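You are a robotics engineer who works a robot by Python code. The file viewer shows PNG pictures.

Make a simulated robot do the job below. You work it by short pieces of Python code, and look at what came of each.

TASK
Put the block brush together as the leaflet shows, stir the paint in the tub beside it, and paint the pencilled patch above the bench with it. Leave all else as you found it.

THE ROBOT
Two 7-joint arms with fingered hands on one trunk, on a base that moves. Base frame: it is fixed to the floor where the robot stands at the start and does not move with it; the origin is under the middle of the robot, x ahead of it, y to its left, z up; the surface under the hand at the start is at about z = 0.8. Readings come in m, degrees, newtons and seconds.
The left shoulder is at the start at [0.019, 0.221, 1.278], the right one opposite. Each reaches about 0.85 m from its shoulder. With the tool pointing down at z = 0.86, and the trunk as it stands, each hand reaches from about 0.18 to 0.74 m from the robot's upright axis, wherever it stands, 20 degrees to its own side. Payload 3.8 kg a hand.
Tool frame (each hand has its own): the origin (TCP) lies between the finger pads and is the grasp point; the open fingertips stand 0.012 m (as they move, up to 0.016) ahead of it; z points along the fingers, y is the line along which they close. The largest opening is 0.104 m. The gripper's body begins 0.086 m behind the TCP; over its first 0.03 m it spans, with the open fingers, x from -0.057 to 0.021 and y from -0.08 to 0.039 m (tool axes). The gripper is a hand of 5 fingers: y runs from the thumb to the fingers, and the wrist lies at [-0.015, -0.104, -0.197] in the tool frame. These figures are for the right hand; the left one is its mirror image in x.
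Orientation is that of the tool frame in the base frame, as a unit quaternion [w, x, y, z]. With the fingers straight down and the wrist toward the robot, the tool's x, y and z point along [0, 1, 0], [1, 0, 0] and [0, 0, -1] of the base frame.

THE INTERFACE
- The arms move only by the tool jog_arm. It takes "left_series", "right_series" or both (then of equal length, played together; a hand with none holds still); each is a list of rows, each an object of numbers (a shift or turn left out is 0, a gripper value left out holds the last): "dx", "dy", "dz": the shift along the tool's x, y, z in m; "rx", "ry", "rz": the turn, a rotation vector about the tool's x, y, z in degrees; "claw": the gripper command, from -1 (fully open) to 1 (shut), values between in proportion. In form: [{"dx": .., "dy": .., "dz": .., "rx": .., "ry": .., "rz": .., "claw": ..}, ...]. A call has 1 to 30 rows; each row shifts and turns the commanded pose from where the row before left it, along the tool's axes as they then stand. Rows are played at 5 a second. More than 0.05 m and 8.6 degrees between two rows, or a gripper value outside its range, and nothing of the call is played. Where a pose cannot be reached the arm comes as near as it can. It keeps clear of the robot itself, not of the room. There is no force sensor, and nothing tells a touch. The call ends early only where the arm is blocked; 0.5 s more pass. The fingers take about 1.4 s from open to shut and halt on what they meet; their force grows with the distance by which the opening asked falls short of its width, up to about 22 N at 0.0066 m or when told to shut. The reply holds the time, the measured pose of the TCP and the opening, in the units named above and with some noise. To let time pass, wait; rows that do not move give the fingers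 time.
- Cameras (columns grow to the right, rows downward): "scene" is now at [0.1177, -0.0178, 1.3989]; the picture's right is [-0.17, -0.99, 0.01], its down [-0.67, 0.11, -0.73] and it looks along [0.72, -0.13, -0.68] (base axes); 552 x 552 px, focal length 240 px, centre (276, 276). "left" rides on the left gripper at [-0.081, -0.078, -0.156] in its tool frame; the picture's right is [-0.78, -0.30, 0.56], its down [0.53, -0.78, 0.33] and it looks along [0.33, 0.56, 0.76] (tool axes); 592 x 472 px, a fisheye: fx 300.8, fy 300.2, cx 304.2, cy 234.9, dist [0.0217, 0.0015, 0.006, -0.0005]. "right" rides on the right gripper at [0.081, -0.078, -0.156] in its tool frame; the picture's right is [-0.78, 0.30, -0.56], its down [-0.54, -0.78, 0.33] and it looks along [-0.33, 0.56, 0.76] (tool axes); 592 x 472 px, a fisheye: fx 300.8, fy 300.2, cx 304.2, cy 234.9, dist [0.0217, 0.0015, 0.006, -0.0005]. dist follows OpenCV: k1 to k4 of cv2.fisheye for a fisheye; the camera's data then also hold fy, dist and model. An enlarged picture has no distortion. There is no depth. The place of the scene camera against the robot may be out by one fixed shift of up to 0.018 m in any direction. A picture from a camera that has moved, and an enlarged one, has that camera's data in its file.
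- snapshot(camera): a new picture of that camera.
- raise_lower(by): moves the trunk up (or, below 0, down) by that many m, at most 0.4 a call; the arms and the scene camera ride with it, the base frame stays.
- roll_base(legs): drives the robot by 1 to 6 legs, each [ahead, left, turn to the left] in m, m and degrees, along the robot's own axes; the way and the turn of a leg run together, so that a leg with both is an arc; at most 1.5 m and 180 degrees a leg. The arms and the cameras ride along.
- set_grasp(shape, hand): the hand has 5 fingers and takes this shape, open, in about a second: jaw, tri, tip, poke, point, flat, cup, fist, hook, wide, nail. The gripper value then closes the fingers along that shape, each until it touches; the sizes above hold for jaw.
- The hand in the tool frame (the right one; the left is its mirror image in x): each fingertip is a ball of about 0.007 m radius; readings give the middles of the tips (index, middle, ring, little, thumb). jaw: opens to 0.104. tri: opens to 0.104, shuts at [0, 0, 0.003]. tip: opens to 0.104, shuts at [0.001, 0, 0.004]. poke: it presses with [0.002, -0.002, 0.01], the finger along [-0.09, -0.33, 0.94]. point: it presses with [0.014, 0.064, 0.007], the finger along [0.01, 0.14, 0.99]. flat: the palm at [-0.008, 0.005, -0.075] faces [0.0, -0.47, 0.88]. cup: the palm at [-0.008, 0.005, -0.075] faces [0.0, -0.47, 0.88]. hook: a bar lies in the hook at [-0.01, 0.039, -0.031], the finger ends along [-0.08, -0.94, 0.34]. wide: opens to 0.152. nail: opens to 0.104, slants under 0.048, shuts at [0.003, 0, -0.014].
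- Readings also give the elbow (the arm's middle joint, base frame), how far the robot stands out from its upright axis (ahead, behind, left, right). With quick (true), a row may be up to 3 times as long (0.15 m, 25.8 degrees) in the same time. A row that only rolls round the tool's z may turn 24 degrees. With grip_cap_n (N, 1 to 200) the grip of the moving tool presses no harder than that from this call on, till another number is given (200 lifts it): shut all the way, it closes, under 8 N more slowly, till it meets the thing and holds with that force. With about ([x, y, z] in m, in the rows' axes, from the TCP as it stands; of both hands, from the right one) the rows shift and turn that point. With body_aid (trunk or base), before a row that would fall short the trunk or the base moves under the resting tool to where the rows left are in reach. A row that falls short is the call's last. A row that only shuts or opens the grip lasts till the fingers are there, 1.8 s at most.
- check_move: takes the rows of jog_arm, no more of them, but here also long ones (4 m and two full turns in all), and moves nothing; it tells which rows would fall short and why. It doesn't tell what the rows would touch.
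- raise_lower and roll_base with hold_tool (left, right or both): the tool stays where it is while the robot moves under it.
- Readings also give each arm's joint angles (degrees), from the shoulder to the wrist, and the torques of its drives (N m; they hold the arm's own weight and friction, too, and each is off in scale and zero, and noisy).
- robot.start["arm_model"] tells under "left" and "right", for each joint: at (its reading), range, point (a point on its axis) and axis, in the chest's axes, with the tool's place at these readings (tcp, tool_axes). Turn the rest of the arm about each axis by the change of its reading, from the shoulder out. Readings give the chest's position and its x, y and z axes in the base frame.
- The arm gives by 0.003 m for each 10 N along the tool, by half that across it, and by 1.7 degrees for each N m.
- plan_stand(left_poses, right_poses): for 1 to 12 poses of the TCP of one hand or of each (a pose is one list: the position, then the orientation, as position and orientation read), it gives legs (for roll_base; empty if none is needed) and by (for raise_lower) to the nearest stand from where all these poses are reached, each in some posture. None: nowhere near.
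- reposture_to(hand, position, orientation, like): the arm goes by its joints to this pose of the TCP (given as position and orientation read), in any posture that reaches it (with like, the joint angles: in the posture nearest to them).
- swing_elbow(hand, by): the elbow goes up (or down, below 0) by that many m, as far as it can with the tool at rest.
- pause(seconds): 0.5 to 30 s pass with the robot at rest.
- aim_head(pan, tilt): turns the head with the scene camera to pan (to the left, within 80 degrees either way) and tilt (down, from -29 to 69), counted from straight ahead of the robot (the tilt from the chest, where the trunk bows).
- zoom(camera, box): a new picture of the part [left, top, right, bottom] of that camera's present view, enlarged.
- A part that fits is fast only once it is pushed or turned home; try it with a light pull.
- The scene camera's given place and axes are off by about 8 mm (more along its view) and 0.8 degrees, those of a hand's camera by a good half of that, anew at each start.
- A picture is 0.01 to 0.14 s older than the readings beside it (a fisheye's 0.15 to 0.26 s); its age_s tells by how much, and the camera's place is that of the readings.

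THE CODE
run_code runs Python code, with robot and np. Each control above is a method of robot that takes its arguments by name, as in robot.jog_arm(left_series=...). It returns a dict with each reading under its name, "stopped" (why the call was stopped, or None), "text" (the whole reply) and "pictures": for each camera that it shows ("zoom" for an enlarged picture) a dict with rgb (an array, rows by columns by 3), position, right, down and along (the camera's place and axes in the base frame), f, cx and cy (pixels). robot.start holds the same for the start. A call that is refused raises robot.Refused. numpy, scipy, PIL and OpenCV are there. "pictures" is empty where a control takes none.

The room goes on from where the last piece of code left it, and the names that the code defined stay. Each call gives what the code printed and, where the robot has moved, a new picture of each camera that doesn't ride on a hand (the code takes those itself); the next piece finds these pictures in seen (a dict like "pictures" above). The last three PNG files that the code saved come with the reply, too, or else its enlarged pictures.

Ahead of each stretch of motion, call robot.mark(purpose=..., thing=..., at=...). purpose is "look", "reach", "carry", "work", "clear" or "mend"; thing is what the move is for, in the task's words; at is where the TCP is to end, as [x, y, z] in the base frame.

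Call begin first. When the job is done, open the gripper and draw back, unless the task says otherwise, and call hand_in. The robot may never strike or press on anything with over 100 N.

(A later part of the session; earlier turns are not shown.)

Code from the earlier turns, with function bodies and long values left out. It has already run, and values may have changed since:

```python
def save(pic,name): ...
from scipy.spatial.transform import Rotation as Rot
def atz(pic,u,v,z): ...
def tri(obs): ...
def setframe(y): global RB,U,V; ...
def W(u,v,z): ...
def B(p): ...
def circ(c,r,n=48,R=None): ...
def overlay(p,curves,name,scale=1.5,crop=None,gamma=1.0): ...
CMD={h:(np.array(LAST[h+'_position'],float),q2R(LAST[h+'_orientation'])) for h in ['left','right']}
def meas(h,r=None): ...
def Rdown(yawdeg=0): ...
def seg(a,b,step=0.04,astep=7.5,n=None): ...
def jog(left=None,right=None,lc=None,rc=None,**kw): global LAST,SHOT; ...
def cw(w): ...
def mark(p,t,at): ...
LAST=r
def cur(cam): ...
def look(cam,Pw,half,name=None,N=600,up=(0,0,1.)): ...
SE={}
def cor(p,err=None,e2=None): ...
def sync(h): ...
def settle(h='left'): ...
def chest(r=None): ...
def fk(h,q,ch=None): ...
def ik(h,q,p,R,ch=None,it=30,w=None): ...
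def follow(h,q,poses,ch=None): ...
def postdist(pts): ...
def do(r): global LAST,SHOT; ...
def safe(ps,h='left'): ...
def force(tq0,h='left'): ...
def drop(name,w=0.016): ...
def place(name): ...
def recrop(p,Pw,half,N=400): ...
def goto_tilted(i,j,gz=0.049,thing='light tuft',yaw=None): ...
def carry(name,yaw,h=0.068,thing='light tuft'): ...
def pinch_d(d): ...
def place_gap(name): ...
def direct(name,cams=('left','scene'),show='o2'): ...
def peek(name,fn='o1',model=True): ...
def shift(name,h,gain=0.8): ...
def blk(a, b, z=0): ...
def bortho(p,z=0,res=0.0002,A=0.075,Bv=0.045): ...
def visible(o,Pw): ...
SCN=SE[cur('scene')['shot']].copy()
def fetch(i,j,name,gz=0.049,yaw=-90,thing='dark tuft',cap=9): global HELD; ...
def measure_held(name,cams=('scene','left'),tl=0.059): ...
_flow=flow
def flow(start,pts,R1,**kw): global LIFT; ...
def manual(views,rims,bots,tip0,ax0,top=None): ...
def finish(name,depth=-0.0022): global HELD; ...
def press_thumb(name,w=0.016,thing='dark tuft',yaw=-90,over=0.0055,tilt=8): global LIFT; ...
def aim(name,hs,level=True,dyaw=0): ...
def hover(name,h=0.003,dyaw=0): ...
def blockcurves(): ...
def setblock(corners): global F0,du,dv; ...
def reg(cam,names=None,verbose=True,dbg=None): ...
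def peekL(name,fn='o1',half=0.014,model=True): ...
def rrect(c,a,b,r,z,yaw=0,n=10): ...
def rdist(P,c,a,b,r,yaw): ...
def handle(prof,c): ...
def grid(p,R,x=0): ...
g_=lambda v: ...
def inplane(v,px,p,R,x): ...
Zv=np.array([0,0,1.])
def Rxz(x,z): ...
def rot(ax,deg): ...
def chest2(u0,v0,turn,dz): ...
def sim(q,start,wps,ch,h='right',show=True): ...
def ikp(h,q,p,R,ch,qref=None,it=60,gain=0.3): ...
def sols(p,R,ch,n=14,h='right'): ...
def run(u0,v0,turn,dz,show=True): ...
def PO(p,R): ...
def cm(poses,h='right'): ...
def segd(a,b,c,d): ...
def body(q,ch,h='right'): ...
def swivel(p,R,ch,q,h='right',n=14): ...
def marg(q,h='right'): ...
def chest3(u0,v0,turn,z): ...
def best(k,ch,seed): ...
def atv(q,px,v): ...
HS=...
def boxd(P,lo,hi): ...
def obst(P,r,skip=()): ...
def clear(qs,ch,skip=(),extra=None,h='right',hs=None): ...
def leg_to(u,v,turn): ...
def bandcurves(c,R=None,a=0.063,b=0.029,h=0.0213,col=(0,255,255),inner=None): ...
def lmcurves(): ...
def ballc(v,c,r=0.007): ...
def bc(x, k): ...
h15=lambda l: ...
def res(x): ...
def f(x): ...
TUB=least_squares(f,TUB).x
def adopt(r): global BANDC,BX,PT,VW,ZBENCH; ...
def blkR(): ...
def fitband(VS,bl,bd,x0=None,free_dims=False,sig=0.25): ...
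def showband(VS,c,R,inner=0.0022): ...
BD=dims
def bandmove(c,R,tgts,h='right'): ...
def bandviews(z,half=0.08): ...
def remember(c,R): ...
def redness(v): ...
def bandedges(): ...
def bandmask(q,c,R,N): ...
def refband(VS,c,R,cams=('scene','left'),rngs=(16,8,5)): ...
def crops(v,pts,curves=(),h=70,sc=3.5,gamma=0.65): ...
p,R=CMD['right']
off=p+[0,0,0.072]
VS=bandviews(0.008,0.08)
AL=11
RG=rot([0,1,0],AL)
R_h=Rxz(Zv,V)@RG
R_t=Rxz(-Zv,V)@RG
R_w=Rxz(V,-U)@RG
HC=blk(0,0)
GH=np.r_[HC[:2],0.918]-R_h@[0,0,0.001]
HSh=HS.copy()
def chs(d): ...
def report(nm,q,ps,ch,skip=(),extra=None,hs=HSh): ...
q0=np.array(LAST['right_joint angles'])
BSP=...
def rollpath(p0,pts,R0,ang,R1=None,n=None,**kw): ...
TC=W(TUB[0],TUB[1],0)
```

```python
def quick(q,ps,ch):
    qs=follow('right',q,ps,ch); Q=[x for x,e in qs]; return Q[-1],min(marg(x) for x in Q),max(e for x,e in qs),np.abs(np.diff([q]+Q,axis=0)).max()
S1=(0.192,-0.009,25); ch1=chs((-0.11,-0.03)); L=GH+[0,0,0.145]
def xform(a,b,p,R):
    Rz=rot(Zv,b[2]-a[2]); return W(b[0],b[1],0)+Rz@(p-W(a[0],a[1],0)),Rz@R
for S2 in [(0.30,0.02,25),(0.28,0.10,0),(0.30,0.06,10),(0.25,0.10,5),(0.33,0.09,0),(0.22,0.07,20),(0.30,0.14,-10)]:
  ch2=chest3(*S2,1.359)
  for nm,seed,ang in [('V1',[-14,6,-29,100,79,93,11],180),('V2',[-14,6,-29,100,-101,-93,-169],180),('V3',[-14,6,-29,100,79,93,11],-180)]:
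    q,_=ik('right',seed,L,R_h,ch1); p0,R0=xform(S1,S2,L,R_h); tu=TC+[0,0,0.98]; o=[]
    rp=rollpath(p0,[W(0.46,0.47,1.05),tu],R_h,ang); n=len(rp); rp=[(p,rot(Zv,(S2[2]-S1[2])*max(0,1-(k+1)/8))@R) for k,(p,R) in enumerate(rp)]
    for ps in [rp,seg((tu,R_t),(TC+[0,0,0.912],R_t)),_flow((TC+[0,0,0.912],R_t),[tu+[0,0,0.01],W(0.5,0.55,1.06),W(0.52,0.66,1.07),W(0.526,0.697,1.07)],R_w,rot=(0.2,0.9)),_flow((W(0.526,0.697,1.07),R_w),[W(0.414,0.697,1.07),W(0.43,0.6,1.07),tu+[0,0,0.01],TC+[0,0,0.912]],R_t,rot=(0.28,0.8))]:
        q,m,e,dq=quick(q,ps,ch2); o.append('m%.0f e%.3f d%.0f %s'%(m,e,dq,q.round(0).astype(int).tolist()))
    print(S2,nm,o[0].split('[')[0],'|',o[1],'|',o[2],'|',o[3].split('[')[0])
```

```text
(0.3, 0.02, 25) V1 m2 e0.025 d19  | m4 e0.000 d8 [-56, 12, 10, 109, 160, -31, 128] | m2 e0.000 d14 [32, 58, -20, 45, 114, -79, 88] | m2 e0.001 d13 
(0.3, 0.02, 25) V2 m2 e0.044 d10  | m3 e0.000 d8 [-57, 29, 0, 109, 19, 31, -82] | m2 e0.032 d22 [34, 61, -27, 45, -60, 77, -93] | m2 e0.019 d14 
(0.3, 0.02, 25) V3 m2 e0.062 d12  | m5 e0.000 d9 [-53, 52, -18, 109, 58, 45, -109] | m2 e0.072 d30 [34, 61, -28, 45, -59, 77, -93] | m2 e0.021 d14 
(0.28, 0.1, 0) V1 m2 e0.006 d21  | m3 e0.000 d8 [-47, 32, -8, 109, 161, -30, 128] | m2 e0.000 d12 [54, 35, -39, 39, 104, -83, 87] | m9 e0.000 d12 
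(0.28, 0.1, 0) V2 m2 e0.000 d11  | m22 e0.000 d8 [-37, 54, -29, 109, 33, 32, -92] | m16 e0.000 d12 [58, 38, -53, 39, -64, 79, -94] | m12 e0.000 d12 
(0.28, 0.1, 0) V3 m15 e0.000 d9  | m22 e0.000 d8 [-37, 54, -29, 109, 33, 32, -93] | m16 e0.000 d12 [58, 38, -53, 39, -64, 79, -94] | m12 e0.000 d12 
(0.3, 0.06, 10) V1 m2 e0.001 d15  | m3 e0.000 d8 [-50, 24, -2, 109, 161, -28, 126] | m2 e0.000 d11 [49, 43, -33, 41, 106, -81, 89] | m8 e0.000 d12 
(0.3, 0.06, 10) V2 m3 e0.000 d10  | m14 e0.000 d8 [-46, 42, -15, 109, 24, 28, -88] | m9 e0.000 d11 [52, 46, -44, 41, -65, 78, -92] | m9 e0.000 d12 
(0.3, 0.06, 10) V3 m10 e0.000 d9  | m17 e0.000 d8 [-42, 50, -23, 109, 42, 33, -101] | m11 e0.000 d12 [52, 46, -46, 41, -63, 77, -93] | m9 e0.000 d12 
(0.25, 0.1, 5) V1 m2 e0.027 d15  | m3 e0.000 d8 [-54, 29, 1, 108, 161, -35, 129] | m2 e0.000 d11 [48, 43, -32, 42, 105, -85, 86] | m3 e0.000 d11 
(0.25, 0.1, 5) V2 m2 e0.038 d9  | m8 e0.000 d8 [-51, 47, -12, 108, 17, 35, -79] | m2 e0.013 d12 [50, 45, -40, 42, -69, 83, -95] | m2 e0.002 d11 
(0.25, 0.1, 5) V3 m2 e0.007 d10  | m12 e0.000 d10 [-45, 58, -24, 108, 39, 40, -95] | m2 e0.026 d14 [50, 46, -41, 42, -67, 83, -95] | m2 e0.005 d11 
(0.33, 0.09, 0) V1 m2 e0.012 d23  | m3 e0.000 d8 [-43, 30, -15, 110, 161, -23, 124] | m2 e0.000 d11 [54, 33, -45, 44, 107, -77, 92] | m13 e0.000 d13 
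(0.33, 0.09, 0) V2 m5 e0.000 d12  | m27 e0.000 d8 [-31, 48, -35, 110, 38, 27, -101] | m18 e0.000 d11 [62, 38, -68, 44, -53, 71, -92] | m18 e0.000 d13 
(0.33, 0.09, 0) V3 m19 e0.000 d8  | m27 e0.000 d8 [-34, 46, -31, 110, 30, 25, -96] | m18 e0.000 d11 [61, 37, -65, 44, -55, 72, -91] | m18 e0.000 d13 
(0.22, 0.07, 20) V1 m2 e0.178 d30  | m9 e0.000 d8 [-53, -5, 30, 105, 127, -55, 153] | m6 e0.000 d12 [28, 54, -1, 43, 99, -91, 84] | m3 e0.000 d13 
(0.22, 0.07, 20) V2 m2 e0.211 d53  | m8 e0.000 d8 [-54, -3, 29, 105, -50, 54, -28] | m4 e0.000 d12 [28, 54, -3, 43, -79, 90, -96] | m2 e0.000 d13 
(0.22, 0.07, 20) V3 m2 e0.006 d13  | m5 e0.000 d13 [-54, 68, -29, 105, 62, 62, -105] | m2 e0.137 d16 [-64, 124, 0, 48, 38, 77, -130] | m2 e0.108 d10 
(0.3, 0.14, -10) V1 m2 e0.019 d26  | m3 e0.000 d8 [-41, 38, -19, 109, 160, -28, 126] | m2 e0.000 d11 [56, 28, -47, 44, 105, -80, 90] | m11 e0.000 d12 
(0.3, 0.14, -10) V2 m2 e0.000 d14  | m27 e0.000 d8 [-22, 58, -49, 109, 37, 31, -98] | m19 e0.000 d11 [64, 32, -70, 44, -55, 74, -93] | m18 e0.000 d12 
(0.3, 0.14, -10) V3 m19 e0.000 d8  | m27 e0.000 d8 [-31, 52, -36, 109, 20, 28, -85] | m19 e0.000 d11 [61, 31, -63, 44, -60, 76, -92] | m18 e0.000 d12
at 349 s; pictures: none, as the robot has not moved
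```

```python
def handpts(h,q,ch,hs):
    tp,tR,pts,_=fk(h,q,ch); S_=hs.copy()
    if h=='left': S_[:,0]*=-1
    return np.vstack([tp+S_[:,:3]@tR.T,np.linspace(pts[3],pts[5],6)]),np.r_[S_[:,3],[0.06,0.05,0.04,0.04,0.04,0.045]]
def armgap(Qr,ql,ch):
    Pl,rl=handpts('left',ql,ch,HSh); return min((np.linalg.norm(P[:,None]-Pl[None],axis=2)-r[:,None]-rl[None]).min() for P,r in (handpts('right',q,ch,HS) for q in Qr))
ch=chest(); ql=np.array(LAST['left_joint angles']); q0=np.array(LAST['right_joint angles'])
for tg in [(0.372,0.385,0.99),(0.45,0.42,1.05),(0.40,0.40,1.10),(0.372,0.37,0.93)]:
    q1,e=ikp('right',[-11,-1,-31,66,79,101,38],W(*tg),R_h,ch,qref=[-14,3,-31,80,79,98,25])
    Q=[q0+(q1-q0)*t for t in np.linspace(0,1,21)]
    print(tg,q1.round(0),round(e,4),clear(Q,ch),'gap %.3f'%armgap(Q,ql,ch)); print(np.array([B(fk('right',q,ch)[0]) for q in Q[::3]]).round(2).tolist())
```

```text
(0.372, 0.385, 0.99) [-20.   4. -34.  89.  76. 101.  25.] 0.0 {'standL': 0.057, 'standR': 0.009, 'tub': 0.06, 'head': -0.027} gap -0.008
[[0.25, 0.44, 1.05], [0.15, 0.39, 1.03], [0.08, 0.36, 1.06], [0.05, 0.36, 1.1], [0.09, 0.4, 1.13], [0.18, 0.44, 1.11], [0.29, 0.43, 1.04]]
(0.45, 0.42, 1.05) [-28.  15. -26. 110.  82.  94.  18.] 0.0 {'standL': 0.067, 'standR': 0.073, 'head': -0.003} gap -0.016
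[[0.25, 0.44, 1.05], [0.16, 0.39, 1.04], [0.1, 0.35, 1.08], [0.08, 0.35, 1.14], [0.13, 0.4, 1.18], [0.23, 0.45, 1.16], [0.36, 0.46, 1.1]]
(0.4, 0.4, 1.1) [-26.  10. -32. 116.  75.  96.   8.] 0.0 {'standL': 0.072, 'head': -0.0} gap -0.019
[[0.25, 0.44, 1.05], [0.15, 0.38, 1.05], [0.08, 0.33, 1.1], [0.07, 0.33, 1.17], [0.11, 0.36, 1.22], [0.2, 0.41, 1.22], [0.32, 0.43, 1.16]]
(0.372, 0.37, 0.93) [-16.   0. -34.  72.  77. 103.  37.] 0.0 {'bench': 0.052, 'standL': 0.005, 'standR': -0.009, 'tub': 0.009, 'head': -0.041} gap 0.004
[[0.25, 0.44, 1.05], [0.15, 0.4, 1.02], [0.07, 0.38, 1.03], [0.05, 0.39, 1.07], [0.08, 0.43, 1.07], [0.18, 0.46, 1.04], [0.3, 0.43, 0.97]]
at 349 s; pictures: none, as the robot has not moved
```

```python
from scipy.optimize import minimize
D=W(-0.11,-0.03,0); MID=W(0.262,0.352,0.975)
q1,e=ikp('right',[-11,-1,-31,66,79,101,38],MID-D,R_h,ch,qref=[-16,3,-31,80,79,98,25]); print(q1.round(0))
def bez(x,n=15):
    a,b=x[:7],x[7:]; return [(1-t)**3*q0+3*t*(1-t)**2*a+3*t*t*(1-t)*b+t**3*q1 for t in np.linspace(0,1,n)]
Pl,rl=handpts('left',ql,ch,HSh); HSm=HS.copy(); HSm[:3,1]=0.04; HSm[3,1]=-0.04
def cost(x):
    Q=bez(x); c=0; T=[];Wp=[]
    for i,q in enumerate(Q):
        P,r=handpts('right',q,ch,HSm); T.append(P[0]/2+P[3]/2); Wp.append(P[-1])
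        lim=0.012 if i<2 else 0.03
        c+=sum(max(0,lim-v)**2 for v in obst(P,r).values())*3e3+max(0,0.06-(np.linalg.norm(P[:,None]-Pl[None],axis=2)-r[:,None]-rl[None]).min())**2*3e3+max(0,10-marg(q))**2*1e-2
    dT=np.linalg.norm(np.diff(T,axis=0),axis=1); dW=np.linalg.norm(np.diff(Wp,axis=0),axis=1)
    return c+14*(dT**2).sum()*3+14*(dW**2).sum()+((np.diff(Q,axis=0)/100)**2).sum()*0.8
x0=np.r_[[-5,25,-15,130,20,-40,60],[-20,10,-10,110,60,40,40]].astype(float)
r=minimize(cost,x0,method='L-BFGS-B',options=dict(maxiter=40,eps=0.3)); print(r.fun,r.x.round(0))
Q=bez(r.x,200)
def fkp(q,ch,h='right'):
    tp,tR,_,_=fk(h,q,ch); U_,_,Vt=np.linalg.svd(tR); return tp,U_@Vt
def resample(Pn,vmax=0.04,amax=8.0):
    c=np.r_[0,np.cumsum([max(np.linalg.norm(b[0]-a[0])/vmax,np.degrees(Rot.from_matrix(a[1].T@b[1]).magnitude())/amax) for a,b in zip(Pn[:-1],Pn[1:])])]
    n=int(np.ceil(c[-1]*1.02)); return [Pn[int(round(np.interp(c[-1]*k/n,c,np.arange(len(c)))))] for k in range(1,n+1)]
Pn=[fkp(q,ch) for q in Q]; e0=CMD['right'][0]-Pn[0][0]; Pn=[(p+e0*(1-k/199),R) for k,(p,R) in enumerate(Pn)]
ps1=resample(Pn); ps1[-1]=(MID-D,R_h)
print(len(ps1),np.array([B(p) for p,R in ps1]).round(2).tolist()); print(clear(Q[::8],ch,hs=HSm),armgap(Q[::8],ql,ch))
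qe=report('flip',q0,ps1,ch,hs=HSm)
print(cm(ps1[:30]))
```

```text
[-19.   3. -34.  85.  76. 101.  28.]
2.183990802559726 [-31.  14.  24. 140.  13. -41.  65. -68.  17. -15. 129.  18.  52.  52.]
21 [[0.24, 0.44, 1.06], [0.24, 0.45, 1.07], [0.23, 0.46, 1.07], [0.23, 0.46, 1.07], [0.24, 0.46, 1.08], [0.24, 0.46, 1.08], [0.25, 0.45, 1.08], [0.25, 0.44, 1.08], [0.26, 0.43, 1.09], [0.26, 0.42, 1.09], [0.28, 0.41, 1.09], [0.29, 0.4, 1.1], [0.3, 0.4, 1.09], [0.32, 0.39, 1.09], [0.33, 0.38, 1.08], [0.35, 0.38, 1.07], [0.36, 0.38, 1.05], [0.37, 0.38, 1.03], [0.37, 0.37, 1.01], [0.38, 0.38, 0.99], [0.37, 0.38, 0.98]]
{'standR': 0.035, 'tub': 0.057, 'head': 0.012} 0.08689191026853207
flip   21 [-29. -21.  -9.  85.  48.  81.  39.] err 0.000 marg 2 body 0.092 dq 13 {'standR': 0.018, 'tub': 0.046, 'head': 0.015}
right hand would fall short: row 19 (row 19: the arm would meet the robot's body; short by 0.021 m and 8.0 degrees; the last pose is in reach with the trunk moved by -0.1 m; with body_aid the robot looks for a place from which the rows are in reach)
right fingertips at the last pose, as now bent (base frame): [[0.511, -0.244, 0.981], [0.514, -0.243, 0.965], [0.514, -0.243, 0.947], [0.505, -0.248, 0.931], [0.479, -0.161, 0.975]]
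at 349 s; pictures: scene
```

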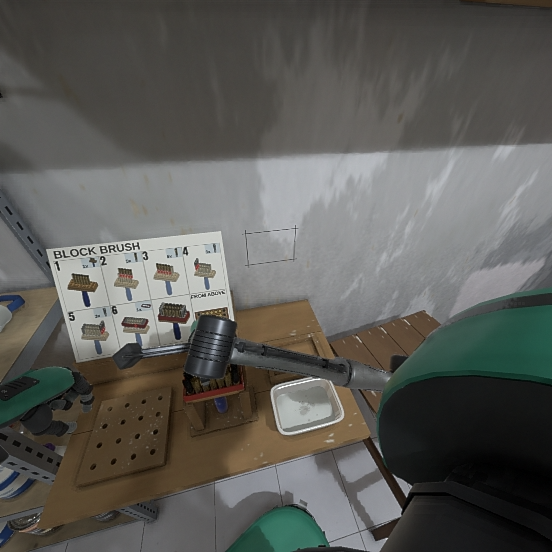

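```python
qs=follow('right',q0,ps1,ch)
PRE=GH-V*0.062; chS1=chs((-0.11,-0.03))
qp,e=ikp('right',[-11,-1,-31,66,79,101,38],PRE,R_h,chS1,qref=[-9,1,-33,66,81,103,38]); print('pre',qp.round(0),body(qp,chS1))
for k in range(10,19):
    q=qs[k][0]; Qq=[q+(qp-q)*t for t in np.linspace(0,1,21)]
    print(k,B(ps1[k][0]).round(2),q.round(0),'body %.3f'%min(body(x,chS1) for x in Qq),clear(Qq,chS1,hs=HSm),'gap %.3f'%armgap(Qq,ik('left',ql,*CMD['left'],chS1)[0],chS1))
```

```text
pre [-10.   1. -34.  66.  81. 102.  38.] 0.17255945707022913
10 [0.28 0.41 1.09] [-42.   2.  -3. 125. -17.  18.  90.] body 0.172 {'bench': 0.04, 'standL': 0.01, 'standR': 0.016, 'tub': 0.076, 'head': -0.03} gap 0.055
11 [0.29 0.4  1.1 ] [-44.  -5.  -1. 122. -15.  28.  88.] body 0.163 {'bench': 0.04, 'standL': 0.014, 'standR': 0.016, 'tub': 0.076, 'head': -0.02} gap 0.063
12 [0.3  0.4  1.09] [-45. -12.  -0. 119. -13.  35.  86.] body 0.150 {'bench': 0.04, 'standL': 0.016, 'standR': 0.016, 'tub': 0.076, 'head': -0.011} gap 0.070
13 [0.32 0.39 1.09] [-46. -18.   1. 116. -10.  42.  84.] body 0.135 {'bench': 0.04, 'standL': 0.017, 'standR': 0.016, 'tub': 0.076, 'head': -0.002} gap 0.077
14 [0.33 0.38 1.08] [-46. -21.   1. 112.  -3.  48.  78.] body 0.124 {'bench': 0.04, 'standL': 0.017, 'standR': 0.016, 'tub': 0.076, 'head': 0.005} gap 0.084
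15 [0.35 0.38 1.07] [-45. -21.  -1. 108.   6.  53.  71.] body 0.119 {'bench': 0.04, 'standL': 0.017, 'standR': 0.016, 'tub': 0.076, 'head': 0.012} gap 0.093
16 [0.36 0.38 1.05] [-44. -21.  -3. 104.  15.  58.  64.] body 0.113 {'bench': 0.04, 'standL': 0.017, 'standR': 0.016, 'tub': 0.076, 'head': 0.019} gap 0.103
17 [0.37 0.38 1.03] [-41. -21.  -5. 100.  24.  63.  58.] body 0.107 {'bench': 0.04, 'standL': 0.017, 'standR': 0.016, 'tub': 0.076, 'head': 0.024} gap 0.112
18 [0.37 0.37 1.01] [-38. -21.  -6.  95.  33.  70.  51.] body 0.099 {'bench': 0.04, 'standL': 0.017, 'standR': 0.016, 'tub': 0.076, 'head': 0.029} gap 0.122
at 349 s; pictures: none, as the robot has not moved
```

```python
psR=ps1[:17]; LP=(W(0.015,0.42,0.97),Rdown(-28))
psL=seg(CMD['left'],LP,n=10); psL+=[psL[-1]]*(len(psR)-len(psL)); assert safe(psL)
ql2=follow('left',ql,psL)[-1][0]
for c_ in (chS1,chest3(0.31,0.085,3,1.359)):
    ql2,e=ik('left',ql2,*LP,c_); print(ql2.round(0),round(e,4),'post %.3f'%postdist(fk('left',ql2,c_)[2]),B(fk('left',ql2,c_)[2][3]).round(2))
print(cm(psR))
mark('reach','block brush',GH)
jog(left=psL,right=psR,rc=[None,None,cw(0.040)]+[None]*(len(psR)-3)); print(LAST['right_joint angles'],LAST['right_gripper_width'])
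```

```text
post 0.126 ikerr 0.0000 [ 43.  41. -59.  94.  62. -52. -11.]
[ 45.  27. -65.  93.  48. -55.   4.] 0.0 post 0.126 [-0.2   0.04  1.17]
[-14.  85. -21. 124.  53. -28.  18.] 0.0 post 0.125 [-0.2   0.09  1.32]
every row is in reach
right fingertips at the last pose, as now bent (base frame): [[0.517, -0.221, 1.063], [0.522, -0.218, 1.047], [0.525, -0.217, 1.03], [0.523, -0.225, 1.013], [0.451, -0.163, 1.046]]
left at [0.0143 0.4203 0.9693] err mm [-0.6644  0.2572 -0.7   ] deg [0.11 0.04 0.15] w 0.0134 t 354.0
right at [0.3598 0.3776 1.051 ] err mm [ 0.7612  0.1638 -0.0249] deg [-0.18  0.14 -0.36] w 0.0407 t 354.0
[-39.0, 2.6, -18.9, 104.2, 44.7, 69.5, 42.9] 0.0407
at 354 s; pictures: scene
```

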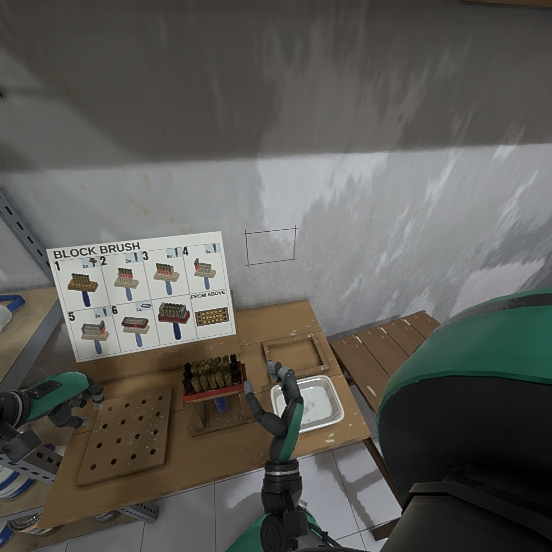

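```python
lg=leg_to(0.192,-0.009,25); print(lg)
r=do(robot.roll_base(legs=[lg],hold_tool='left')); sync('left'); sync('right')
print('base',B(np.r_[r['robot x, y, heading'][:2],0]),r['robot x, y, heading'][2]-21.69,'L',B(CMD['left'][0]),'R',B(CMD['right'][0]),r['left_joint angles'])
ch=chest(); q0=np.array(LAST['right_joint angles']); PRE=GH-V*0.058
ps=_flow(CMD['right'],[PRE+W(0,-0.02,0.05),PRE],R_h,rot=(0,0.9),rad=0.03)
report('pre',q0,ps,ch); print(cm(ps+seg((PRE,R_h),(GH,R_h))))
```

```text
[0.018935332368350672, 0.11239313388054899, -0.010000000000005116]
base [ 0.1913 -0.0085  0.    ] 24.81 L [0.0141 0.4196 0.9705] R [0.2495 0.3474 1.0496] [43.3, 26.7, -63.1, 93.1, 47.5, -55.9, 2.9]
pre    6 [-16. -16.  -8.  65.  54.  87.  44.] err 0.000 marg 6 body 0.118 dq 8 {'bench': 0.039, 'standL': 0.021, 'standR': 0.024, 'head': 0.025}
every row is in reach
right fingertips at the last pose, as now bent (base frame): [[0.512, -0.105, 0.926], [0.514, -0.104, 0.909], [0.515, -0.105, 0.892], [0.507, -0.11, 0.876], [0.492, -0.053, 0.92]]
at 357 s; pictures: scene
```

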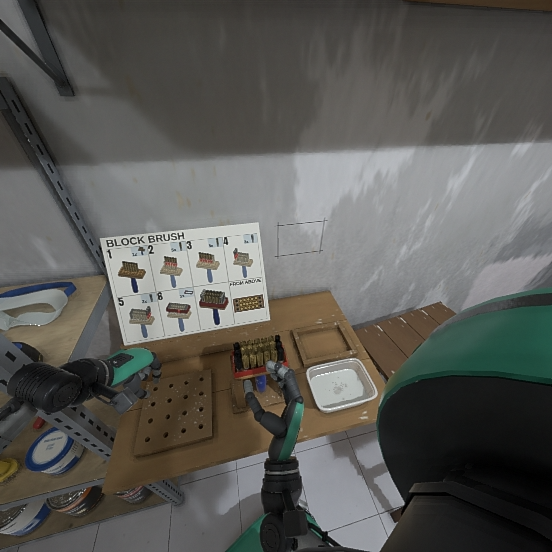

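```python
jog(right=ps); settle('right'); print(LAST['right_fingertips'])
SE[cur('scene')['shot']]=SCN.copy()
def brushcurves(c,R,col=(0,255,255)):
    """c: centre of the block's top face, R: columns long side, short side, bristle direction"""
    cs=bandcurves(c-R[:,2]*0.012,R,*BD,col=col)
    for z,r in ((-0.05,0.0115),(-0.075,0.013),(-0.10,0.0135),(-0.135,0.012)): cs.append((circ(c+R[:,2]*z,r,R=R),(255,255,0)))
    return cs
p,R=meas('right'); ft=np.array(LAST['right_fingertips'])
VS={c_:look(c_,blk(0,-0.02,-0.04),0.10,N=900) for c_ in ('scene','left','right')}
for k,c_ in enumerate(VS): overlay(VS[c_],brushcurves(blk(0,0),blkR())+[(ballc(VS[c_],p+R@f_),(0,255,0)) for f_ in ft],'o%d'%(k+1),scale=1,gamma=0.8)
```

```text
right at [0.2591 0.3759 0.9192] err mm [-0.0374 -0.7647  1.3908] deg [ 0.11  0.19 -0.04] w 0.0407 t 359.6
settled [0.259  0.3763 0.9187] err [-0.0754 -0.3191  0.8908] [ 0.03  0.21 -0.06] w 0.0407 tips [0.0066, 0.0268, 0.0039] [-0.0001, -0.0283, 0.0029] q [-10.0, -0.2, -32.6, 66.0, 80.3, 101.6, 38.2]
[[0.0066, 0.0268, 0.0039], [-0.0109, 0.0268, 0.0033], [-0.0287, 0.0277, 0.0001], [-0.0413, 0.0299, -0.012], [-0.0001, -0.0283, 0.0029]]
at 360 s; pictures: scene, o1.png, o2.png, o3.png
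```

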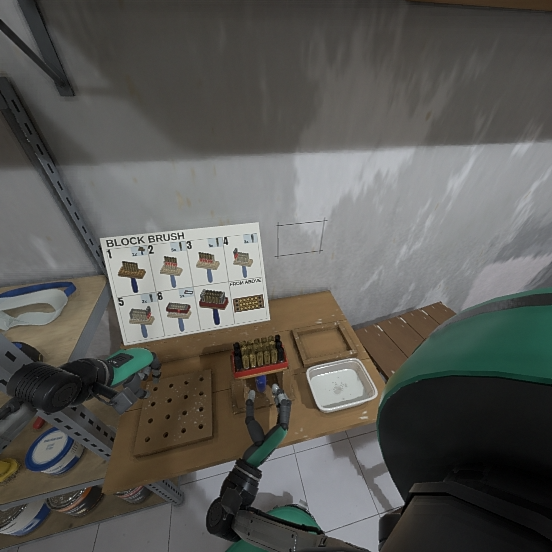

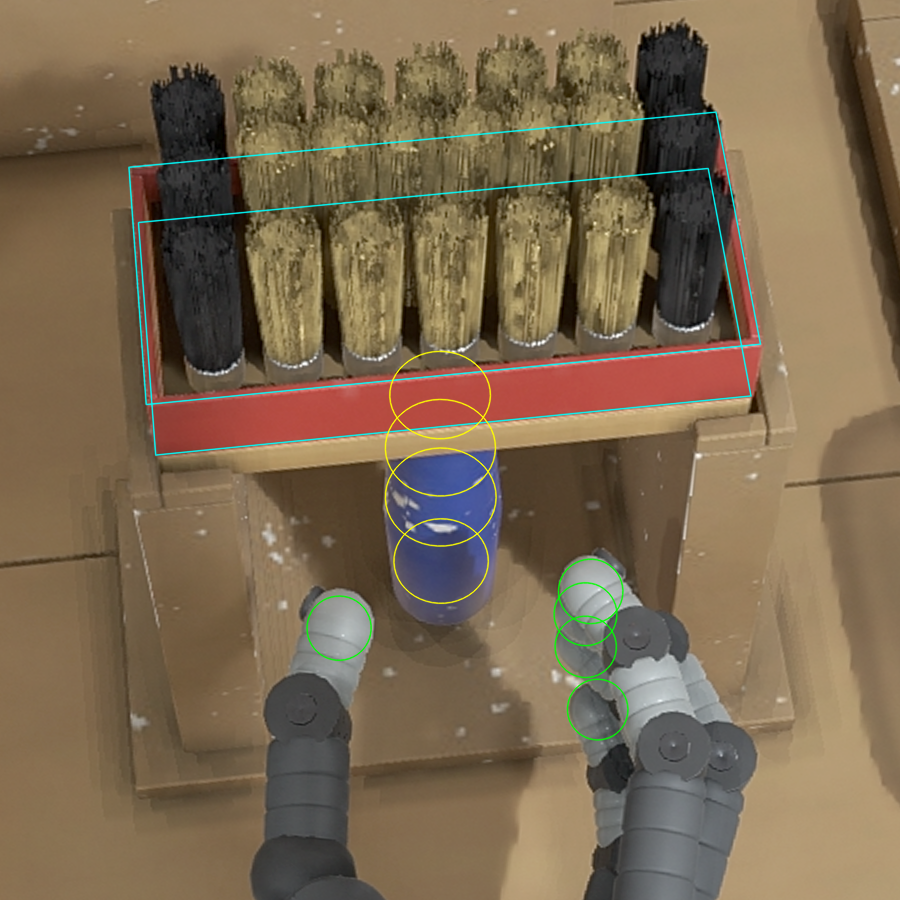

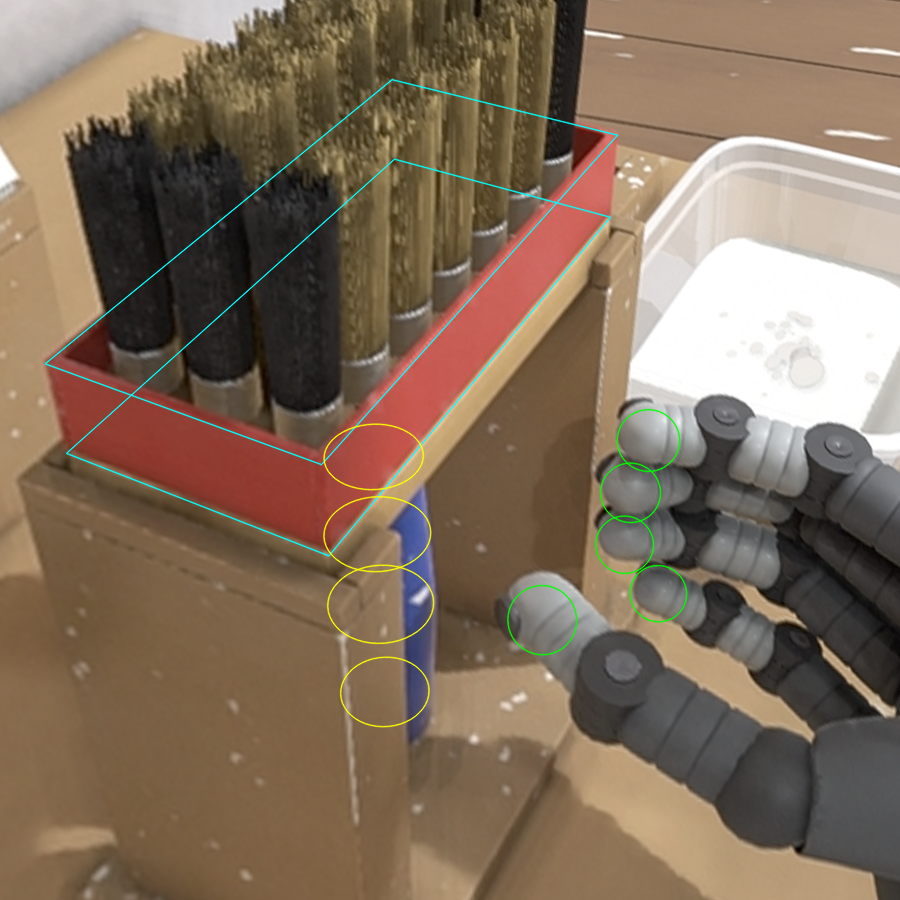

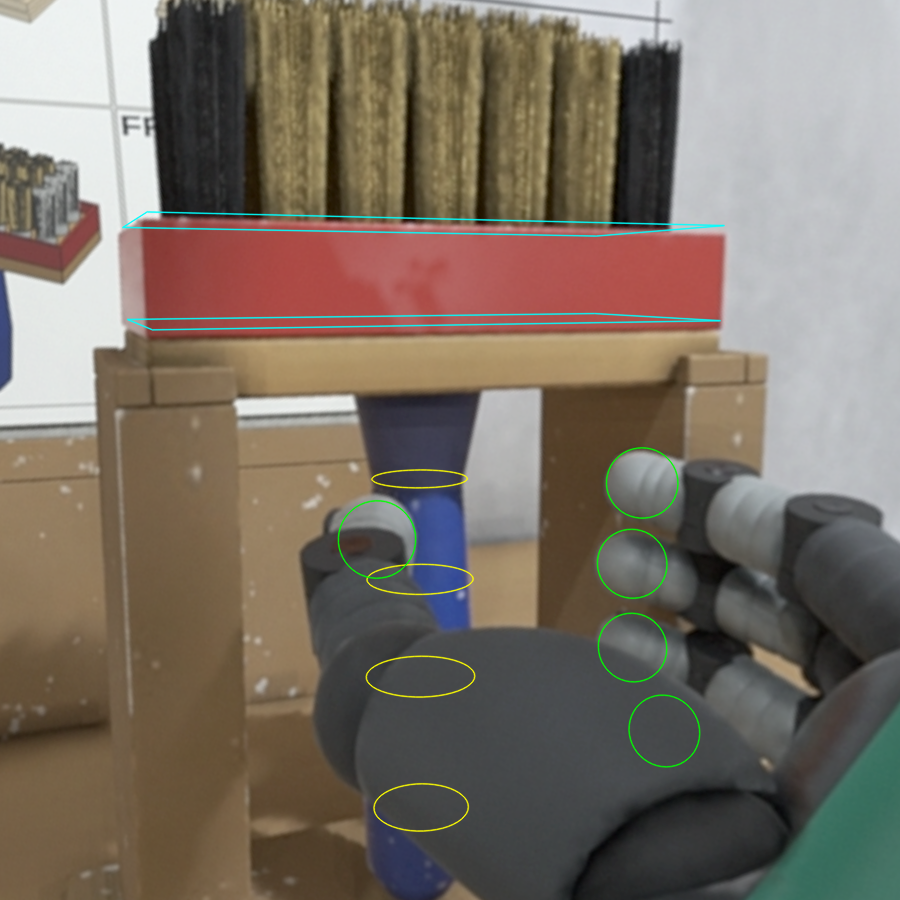

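```python
v=VS['scene']
for nm,px,x in [('idx PIP',(674,746),0.016),('mid PIP',(724,753),-0.001),('mid PIP edge',(757,755),-0.003),('thumb IP',(302,708),0.011),('thumb IP edge',(265,712),0.009),('thumb MCP edge',(251,870),0.003),('idx tip',(590,587),0.0066),('thumb tip',(340,622),0.0)]: print(nm,inplane(v,px,p,R,x).round(1))
q=cor(v)
print('R inner',B(atv(q,(697,428),0.4003)).round(4),'L inner',B(atv(q,(233,487),0.4003)).round(4))
print('band FL',B(atz(q,146,404,0.978)).round(4),'FR',B(atz(q,760,345,0.978)).round(4))
print('tips mid',B((atz(q,590,587,(p+R@ft[0])[2])+atz(q,340,622,(p+R@ft[4])[2]))/2).round(4),B(p+R@(ft[0]+ft[4])/2).round(4))
print('handle',B(atz(q,443,500,0.868)).round(4))
```

```text
idx PIP [ 16.   39.3 -33.8]
mid PIP [ -1.   52.1 -33.1]
mid PIP edge [ -3.   59.4 -33.9]
thumb IP [ 11.  -37.9 -16.6]
thumb IP edge [  9.  -45.8 -16.3]
thumb MCP edge [  3.  -51.8 -48.6]
idx tip [ 6.6 26.9  4.8]
thumb tip [  0.  -27.9   4.1]
R inner [0.3104 0.4003 0.9555] L inner [0.2112 0.4003 0.9494]
band FL [0.1956 0.4061 0.978 ] FR [0.3227 0.4061 0.978 ]
tips mid [0.2585 0.3802 0.9225] [0.2583 0.379  0.9225]
handle [0.2597 0.4347 0.868 ]
at 360 s; pictures: none, as the robot has not moved
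```

```python
PSI=6
R_h=rot(Zv,-PSI)@Rxz(Zv,V)@RG
RG2=Rxz(Zv,V).T@R_h   # tool axes in the brush frame (x bristles, y long side, z short side)
GH=W(0.2592,0.4355,0.918)-R_h@[0,0,0.0025]
dirn=rot(Zv,-PSI)@V
ps=[(GH-dirn*0.05,rot(Zv,-3)@Rxz(Zv,V)@RG),(GH-dirn*0.04,R_h),(GH-dirn*0.027,R_h),(GH-dirn*0.014,R_h)]
print(cm(ps+[(GH,R_h),(GH+[0,0,0.013],R_h),(GH+[0,0,0.05]-V*0.03,R_h),(GH+[0,0,0.145]-V*0.03,R_h)]))
jog(right=ps,rc=[cw(0.030),None,None,None]); settle('right'); print(LAST['right_fingertips'])
SE[cur('scene')['shot']]=SCN.copy(); p,R=meas('right'); ft=np.array(LAST['right_fingertips'])
VS={c_:look(c_,W(0.261,0.405,0.915),0.07,N=900) for c_ in ('scene','left','right')}
for k,c_ in enumerate(VS): overlay(VS[c_],[(ballc(VS[c_],p+R@f_),(0,255,0)) for f_ in ft],'o%d'%(k+1),scale=1,gamma=0.8)
```

```text
every row is in reach
right fingertips at the last pose, as now bent (base frame): [[0.481, -0.118, 1.071], [0.483, -0.117, 1.054], [0.483, -0.118, 1.036], [0.475, -0.122, 1.02], [0.466, -0.064, 1.065]]
right at [0.2591 0.4187 0.9197] err mm [ 1.6055 -0.4456  2.177 ] deg [ 0.08  0.11 -0.01] w 0.0286 t 361.8
settled [0.2592 0.4183 0.9197] err [ 1.6804 -0.7983  2.177 ] [0.01 0.11 0.17] w 0.0297 tips [0.0065, 0.0216, 0.0037] [-0.0005, -0.0231, 0.0033] q [0.5, -0.7, -34.3, 56.8, 89.1, 105.6, 38.3]
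[[0.0065, 0.0216, 0.0037], [-0.0114, 0.0223, 0.0039], [-0.028, 0.0227, 0.0002], [-0.0424, 0.0247, -0.0123], [-0.0005, -0.0231, 0.0033]]
at 362 s; pictures: scene, o1.png, o2.png, o3.png
```

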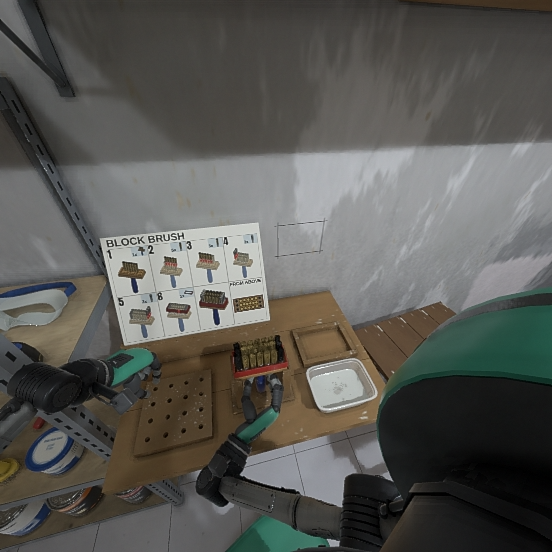

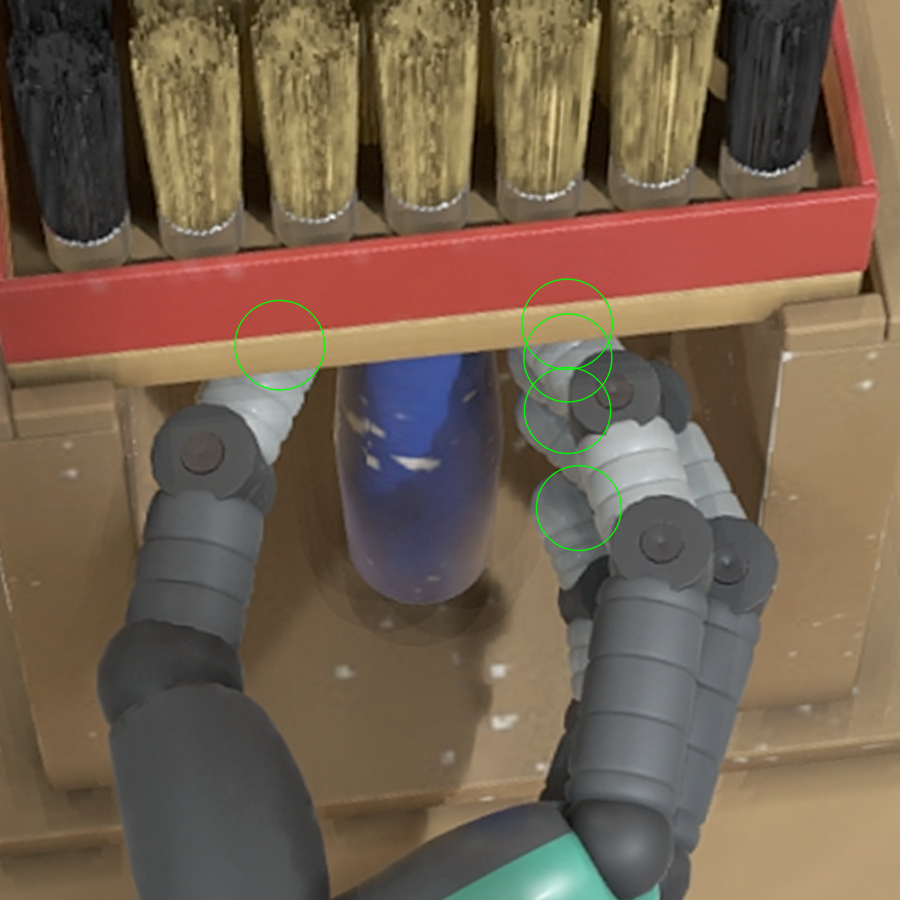

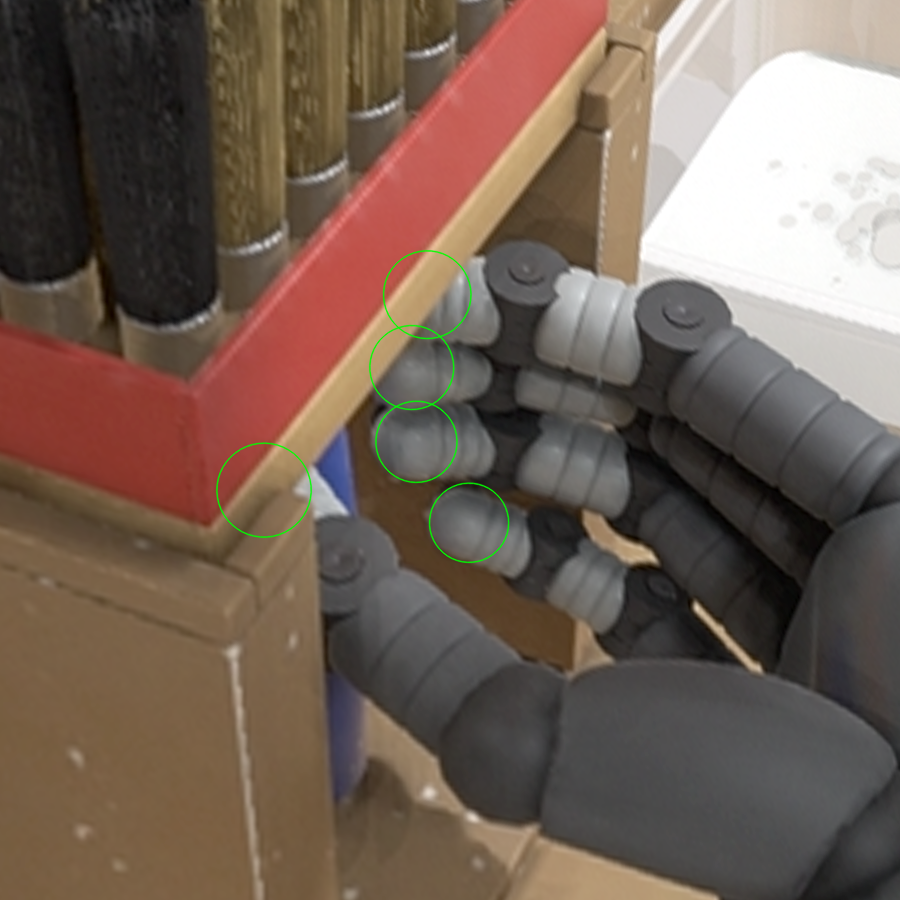

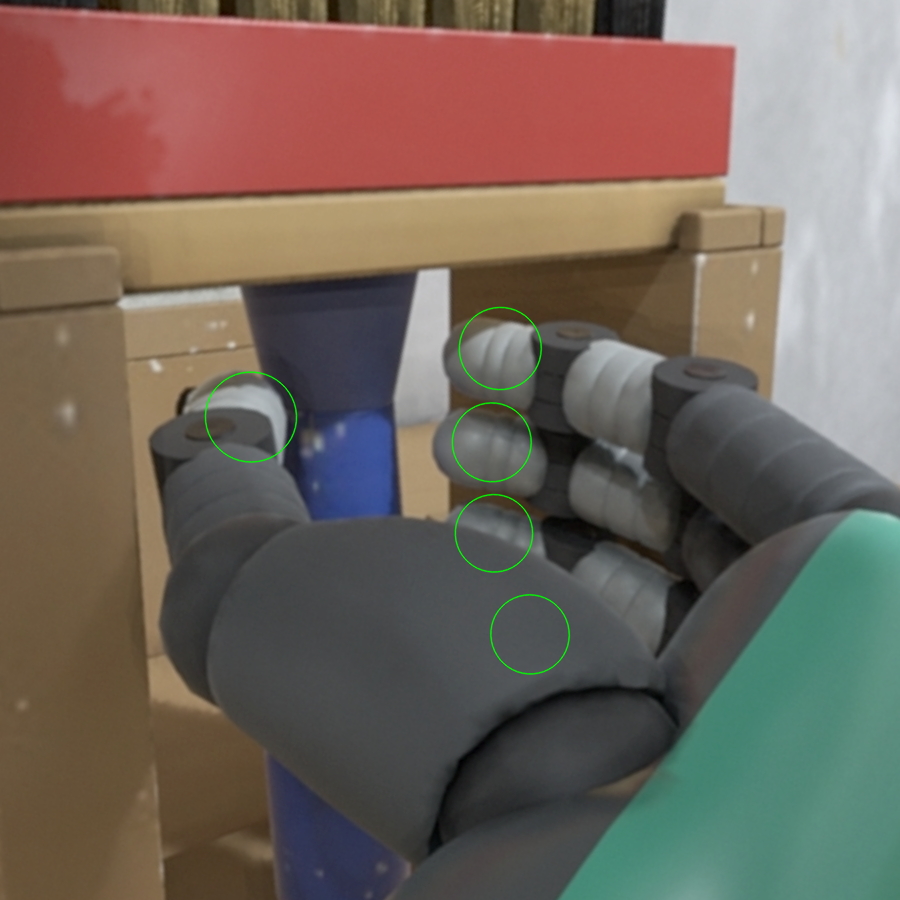

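```python
q=cor(VS['scene'])
for nm,px,z in [('mid PIP edge',(777,563),0.907),('mid PIP c',(731,565),0.910),('idx PIP c',(661,541),0.929),('thumb IP edge',(151,455),0.925),('thumb link',(128,615),0.914),('thumb MCP',(98,685),0.912),('R inner top',(781,350),0.946),('L inner top',(116,432),0.946),('handle',(419,460),0.865)]: print(nm,B(atz(q,*px,z)).round(4))
for nm,a_,b_ in [('idx PIP',(661,541),(683,314)),('idx DIP',(615,391),(527,270)),('thumb IP',(202,452),(340,562))]:
    P,e=tri([(q,*a_),(cor(VS['left']),*b_)]); print(nm,B(P).round(4),np.round(e,4),(R.T@(P-p)*1e3).round(1))
```

```text
mid PIP edge [0.3097 0.3832 0.907 ]
mid PIP c [0.3021 0.3823 0.91  ]
idx PIP c [0.2898 0.3786 0.929 ]
thumb IP edge [0.215  0.4045 0.925 ]
thumb link [0.2089 0.3832 0.914 ]
thumb MCP [0.2033 0.373  0.912 ]
R inner top [0.3101 0.3997 0.946 ]
L inner top [0.2106 0.398  0.946 ]
handle [0.2588 0.4293 0.865 ]
idx PIP [0.2897 0.3783 0.9303] [0.0002 0.0002] [ 17.4  34.4 -34.1]
idx DIP [0.2861 0.4031 0.9329] [0.0004 0.0004] [15.4 28.3 -9.6]
thumb IP [0.2228 0.4035 0.9264] [0.0002 0.0002] [ 10.  -34.7 -16.8]
at 362 s; pictures: none, as the robot has not moved
```

```python
p0,R0=CMD['right']; tq0=np.array(LAST['right_joint torques'])
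GHc=p0+W(0.0004,0.0150,-0.001)
jog(right=[(p0+W(0.0001,0.005,-0.0005),R0),(p0+W(0.0003,0.011,-0.001),R0),(GHc,R0)],rc=[cw(0.026),None,None]); print(LAST['right_fingertips'],force(tq0,'right').round(1))
jog(right=[(GHc,R0)],rc=[1.0]); settle('right'); print(LAST['right_fingertips'],force(tq0,'right').round(1))
SE[cur('scene')['shot']]=SCN.copy(); p,R=meas('right'); ft=np.array(LAST['right_fingertips'])
VS={c_:look(c_,W(0.261,0.42,0.93),0.085,N=900) for c_ in ('scene','left','right')}
for k,c_ in enumerate(VS): overlay(VS[c_],brushcurves(blk(0,0),blkR())[:2]+[(ballc(VS[c_],p+R@f_),(0,255,0)) for f_ in ft],'o%d'%(k+1),scale=1,gamma=0.8)
```

```text
right at [0.2586 0.4331 0.9179] err mm [ 0.6946 -1.0366  1.377 ] deg [0.16 0.05 0.32] w 0.0264 t 363.1
[[0.0057, 0.0201, 0.0036], [-0.0108, 0.0199, 0.0037], [-0.0278, 0.0213, 0.0001], [-0.0422, 0.0235, -0.0116], [-0.0003, -0.0206, 0.0029]] [-0.7  2.8  0.4]
right at [0.2592 0.4352 0.9166] err mm [1.3219 1.0815 0.077 ] deg [-0.02 -0.29  0.04] w 0.0154 t 364.5
settled [0.2592 0.4351 0.9166] err [1.2849 0.9886 0.077 ] [-0.13 -0.08 -0.11] w 0.015 tips [0.0047, 0.0157, 0.0038] [-0.0002, -0.0152, 0.0035] q [2.6, -0.8, -33.3, 54.3, 89.5, 104.4, 38.6]
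[[0.0047, 0.0157, 0.0038], [-0.0112, 0.0155, 0.0041], [-0.0276, 0.0173, 0.0006], [-0.0416, 0.0165, -0.0117], [-0.0002, -0.0152, 0.0035]] [-3.5  0.7  1.1]
at 365 s; pictures: scene, o1.png, o2.png, o3.png
```

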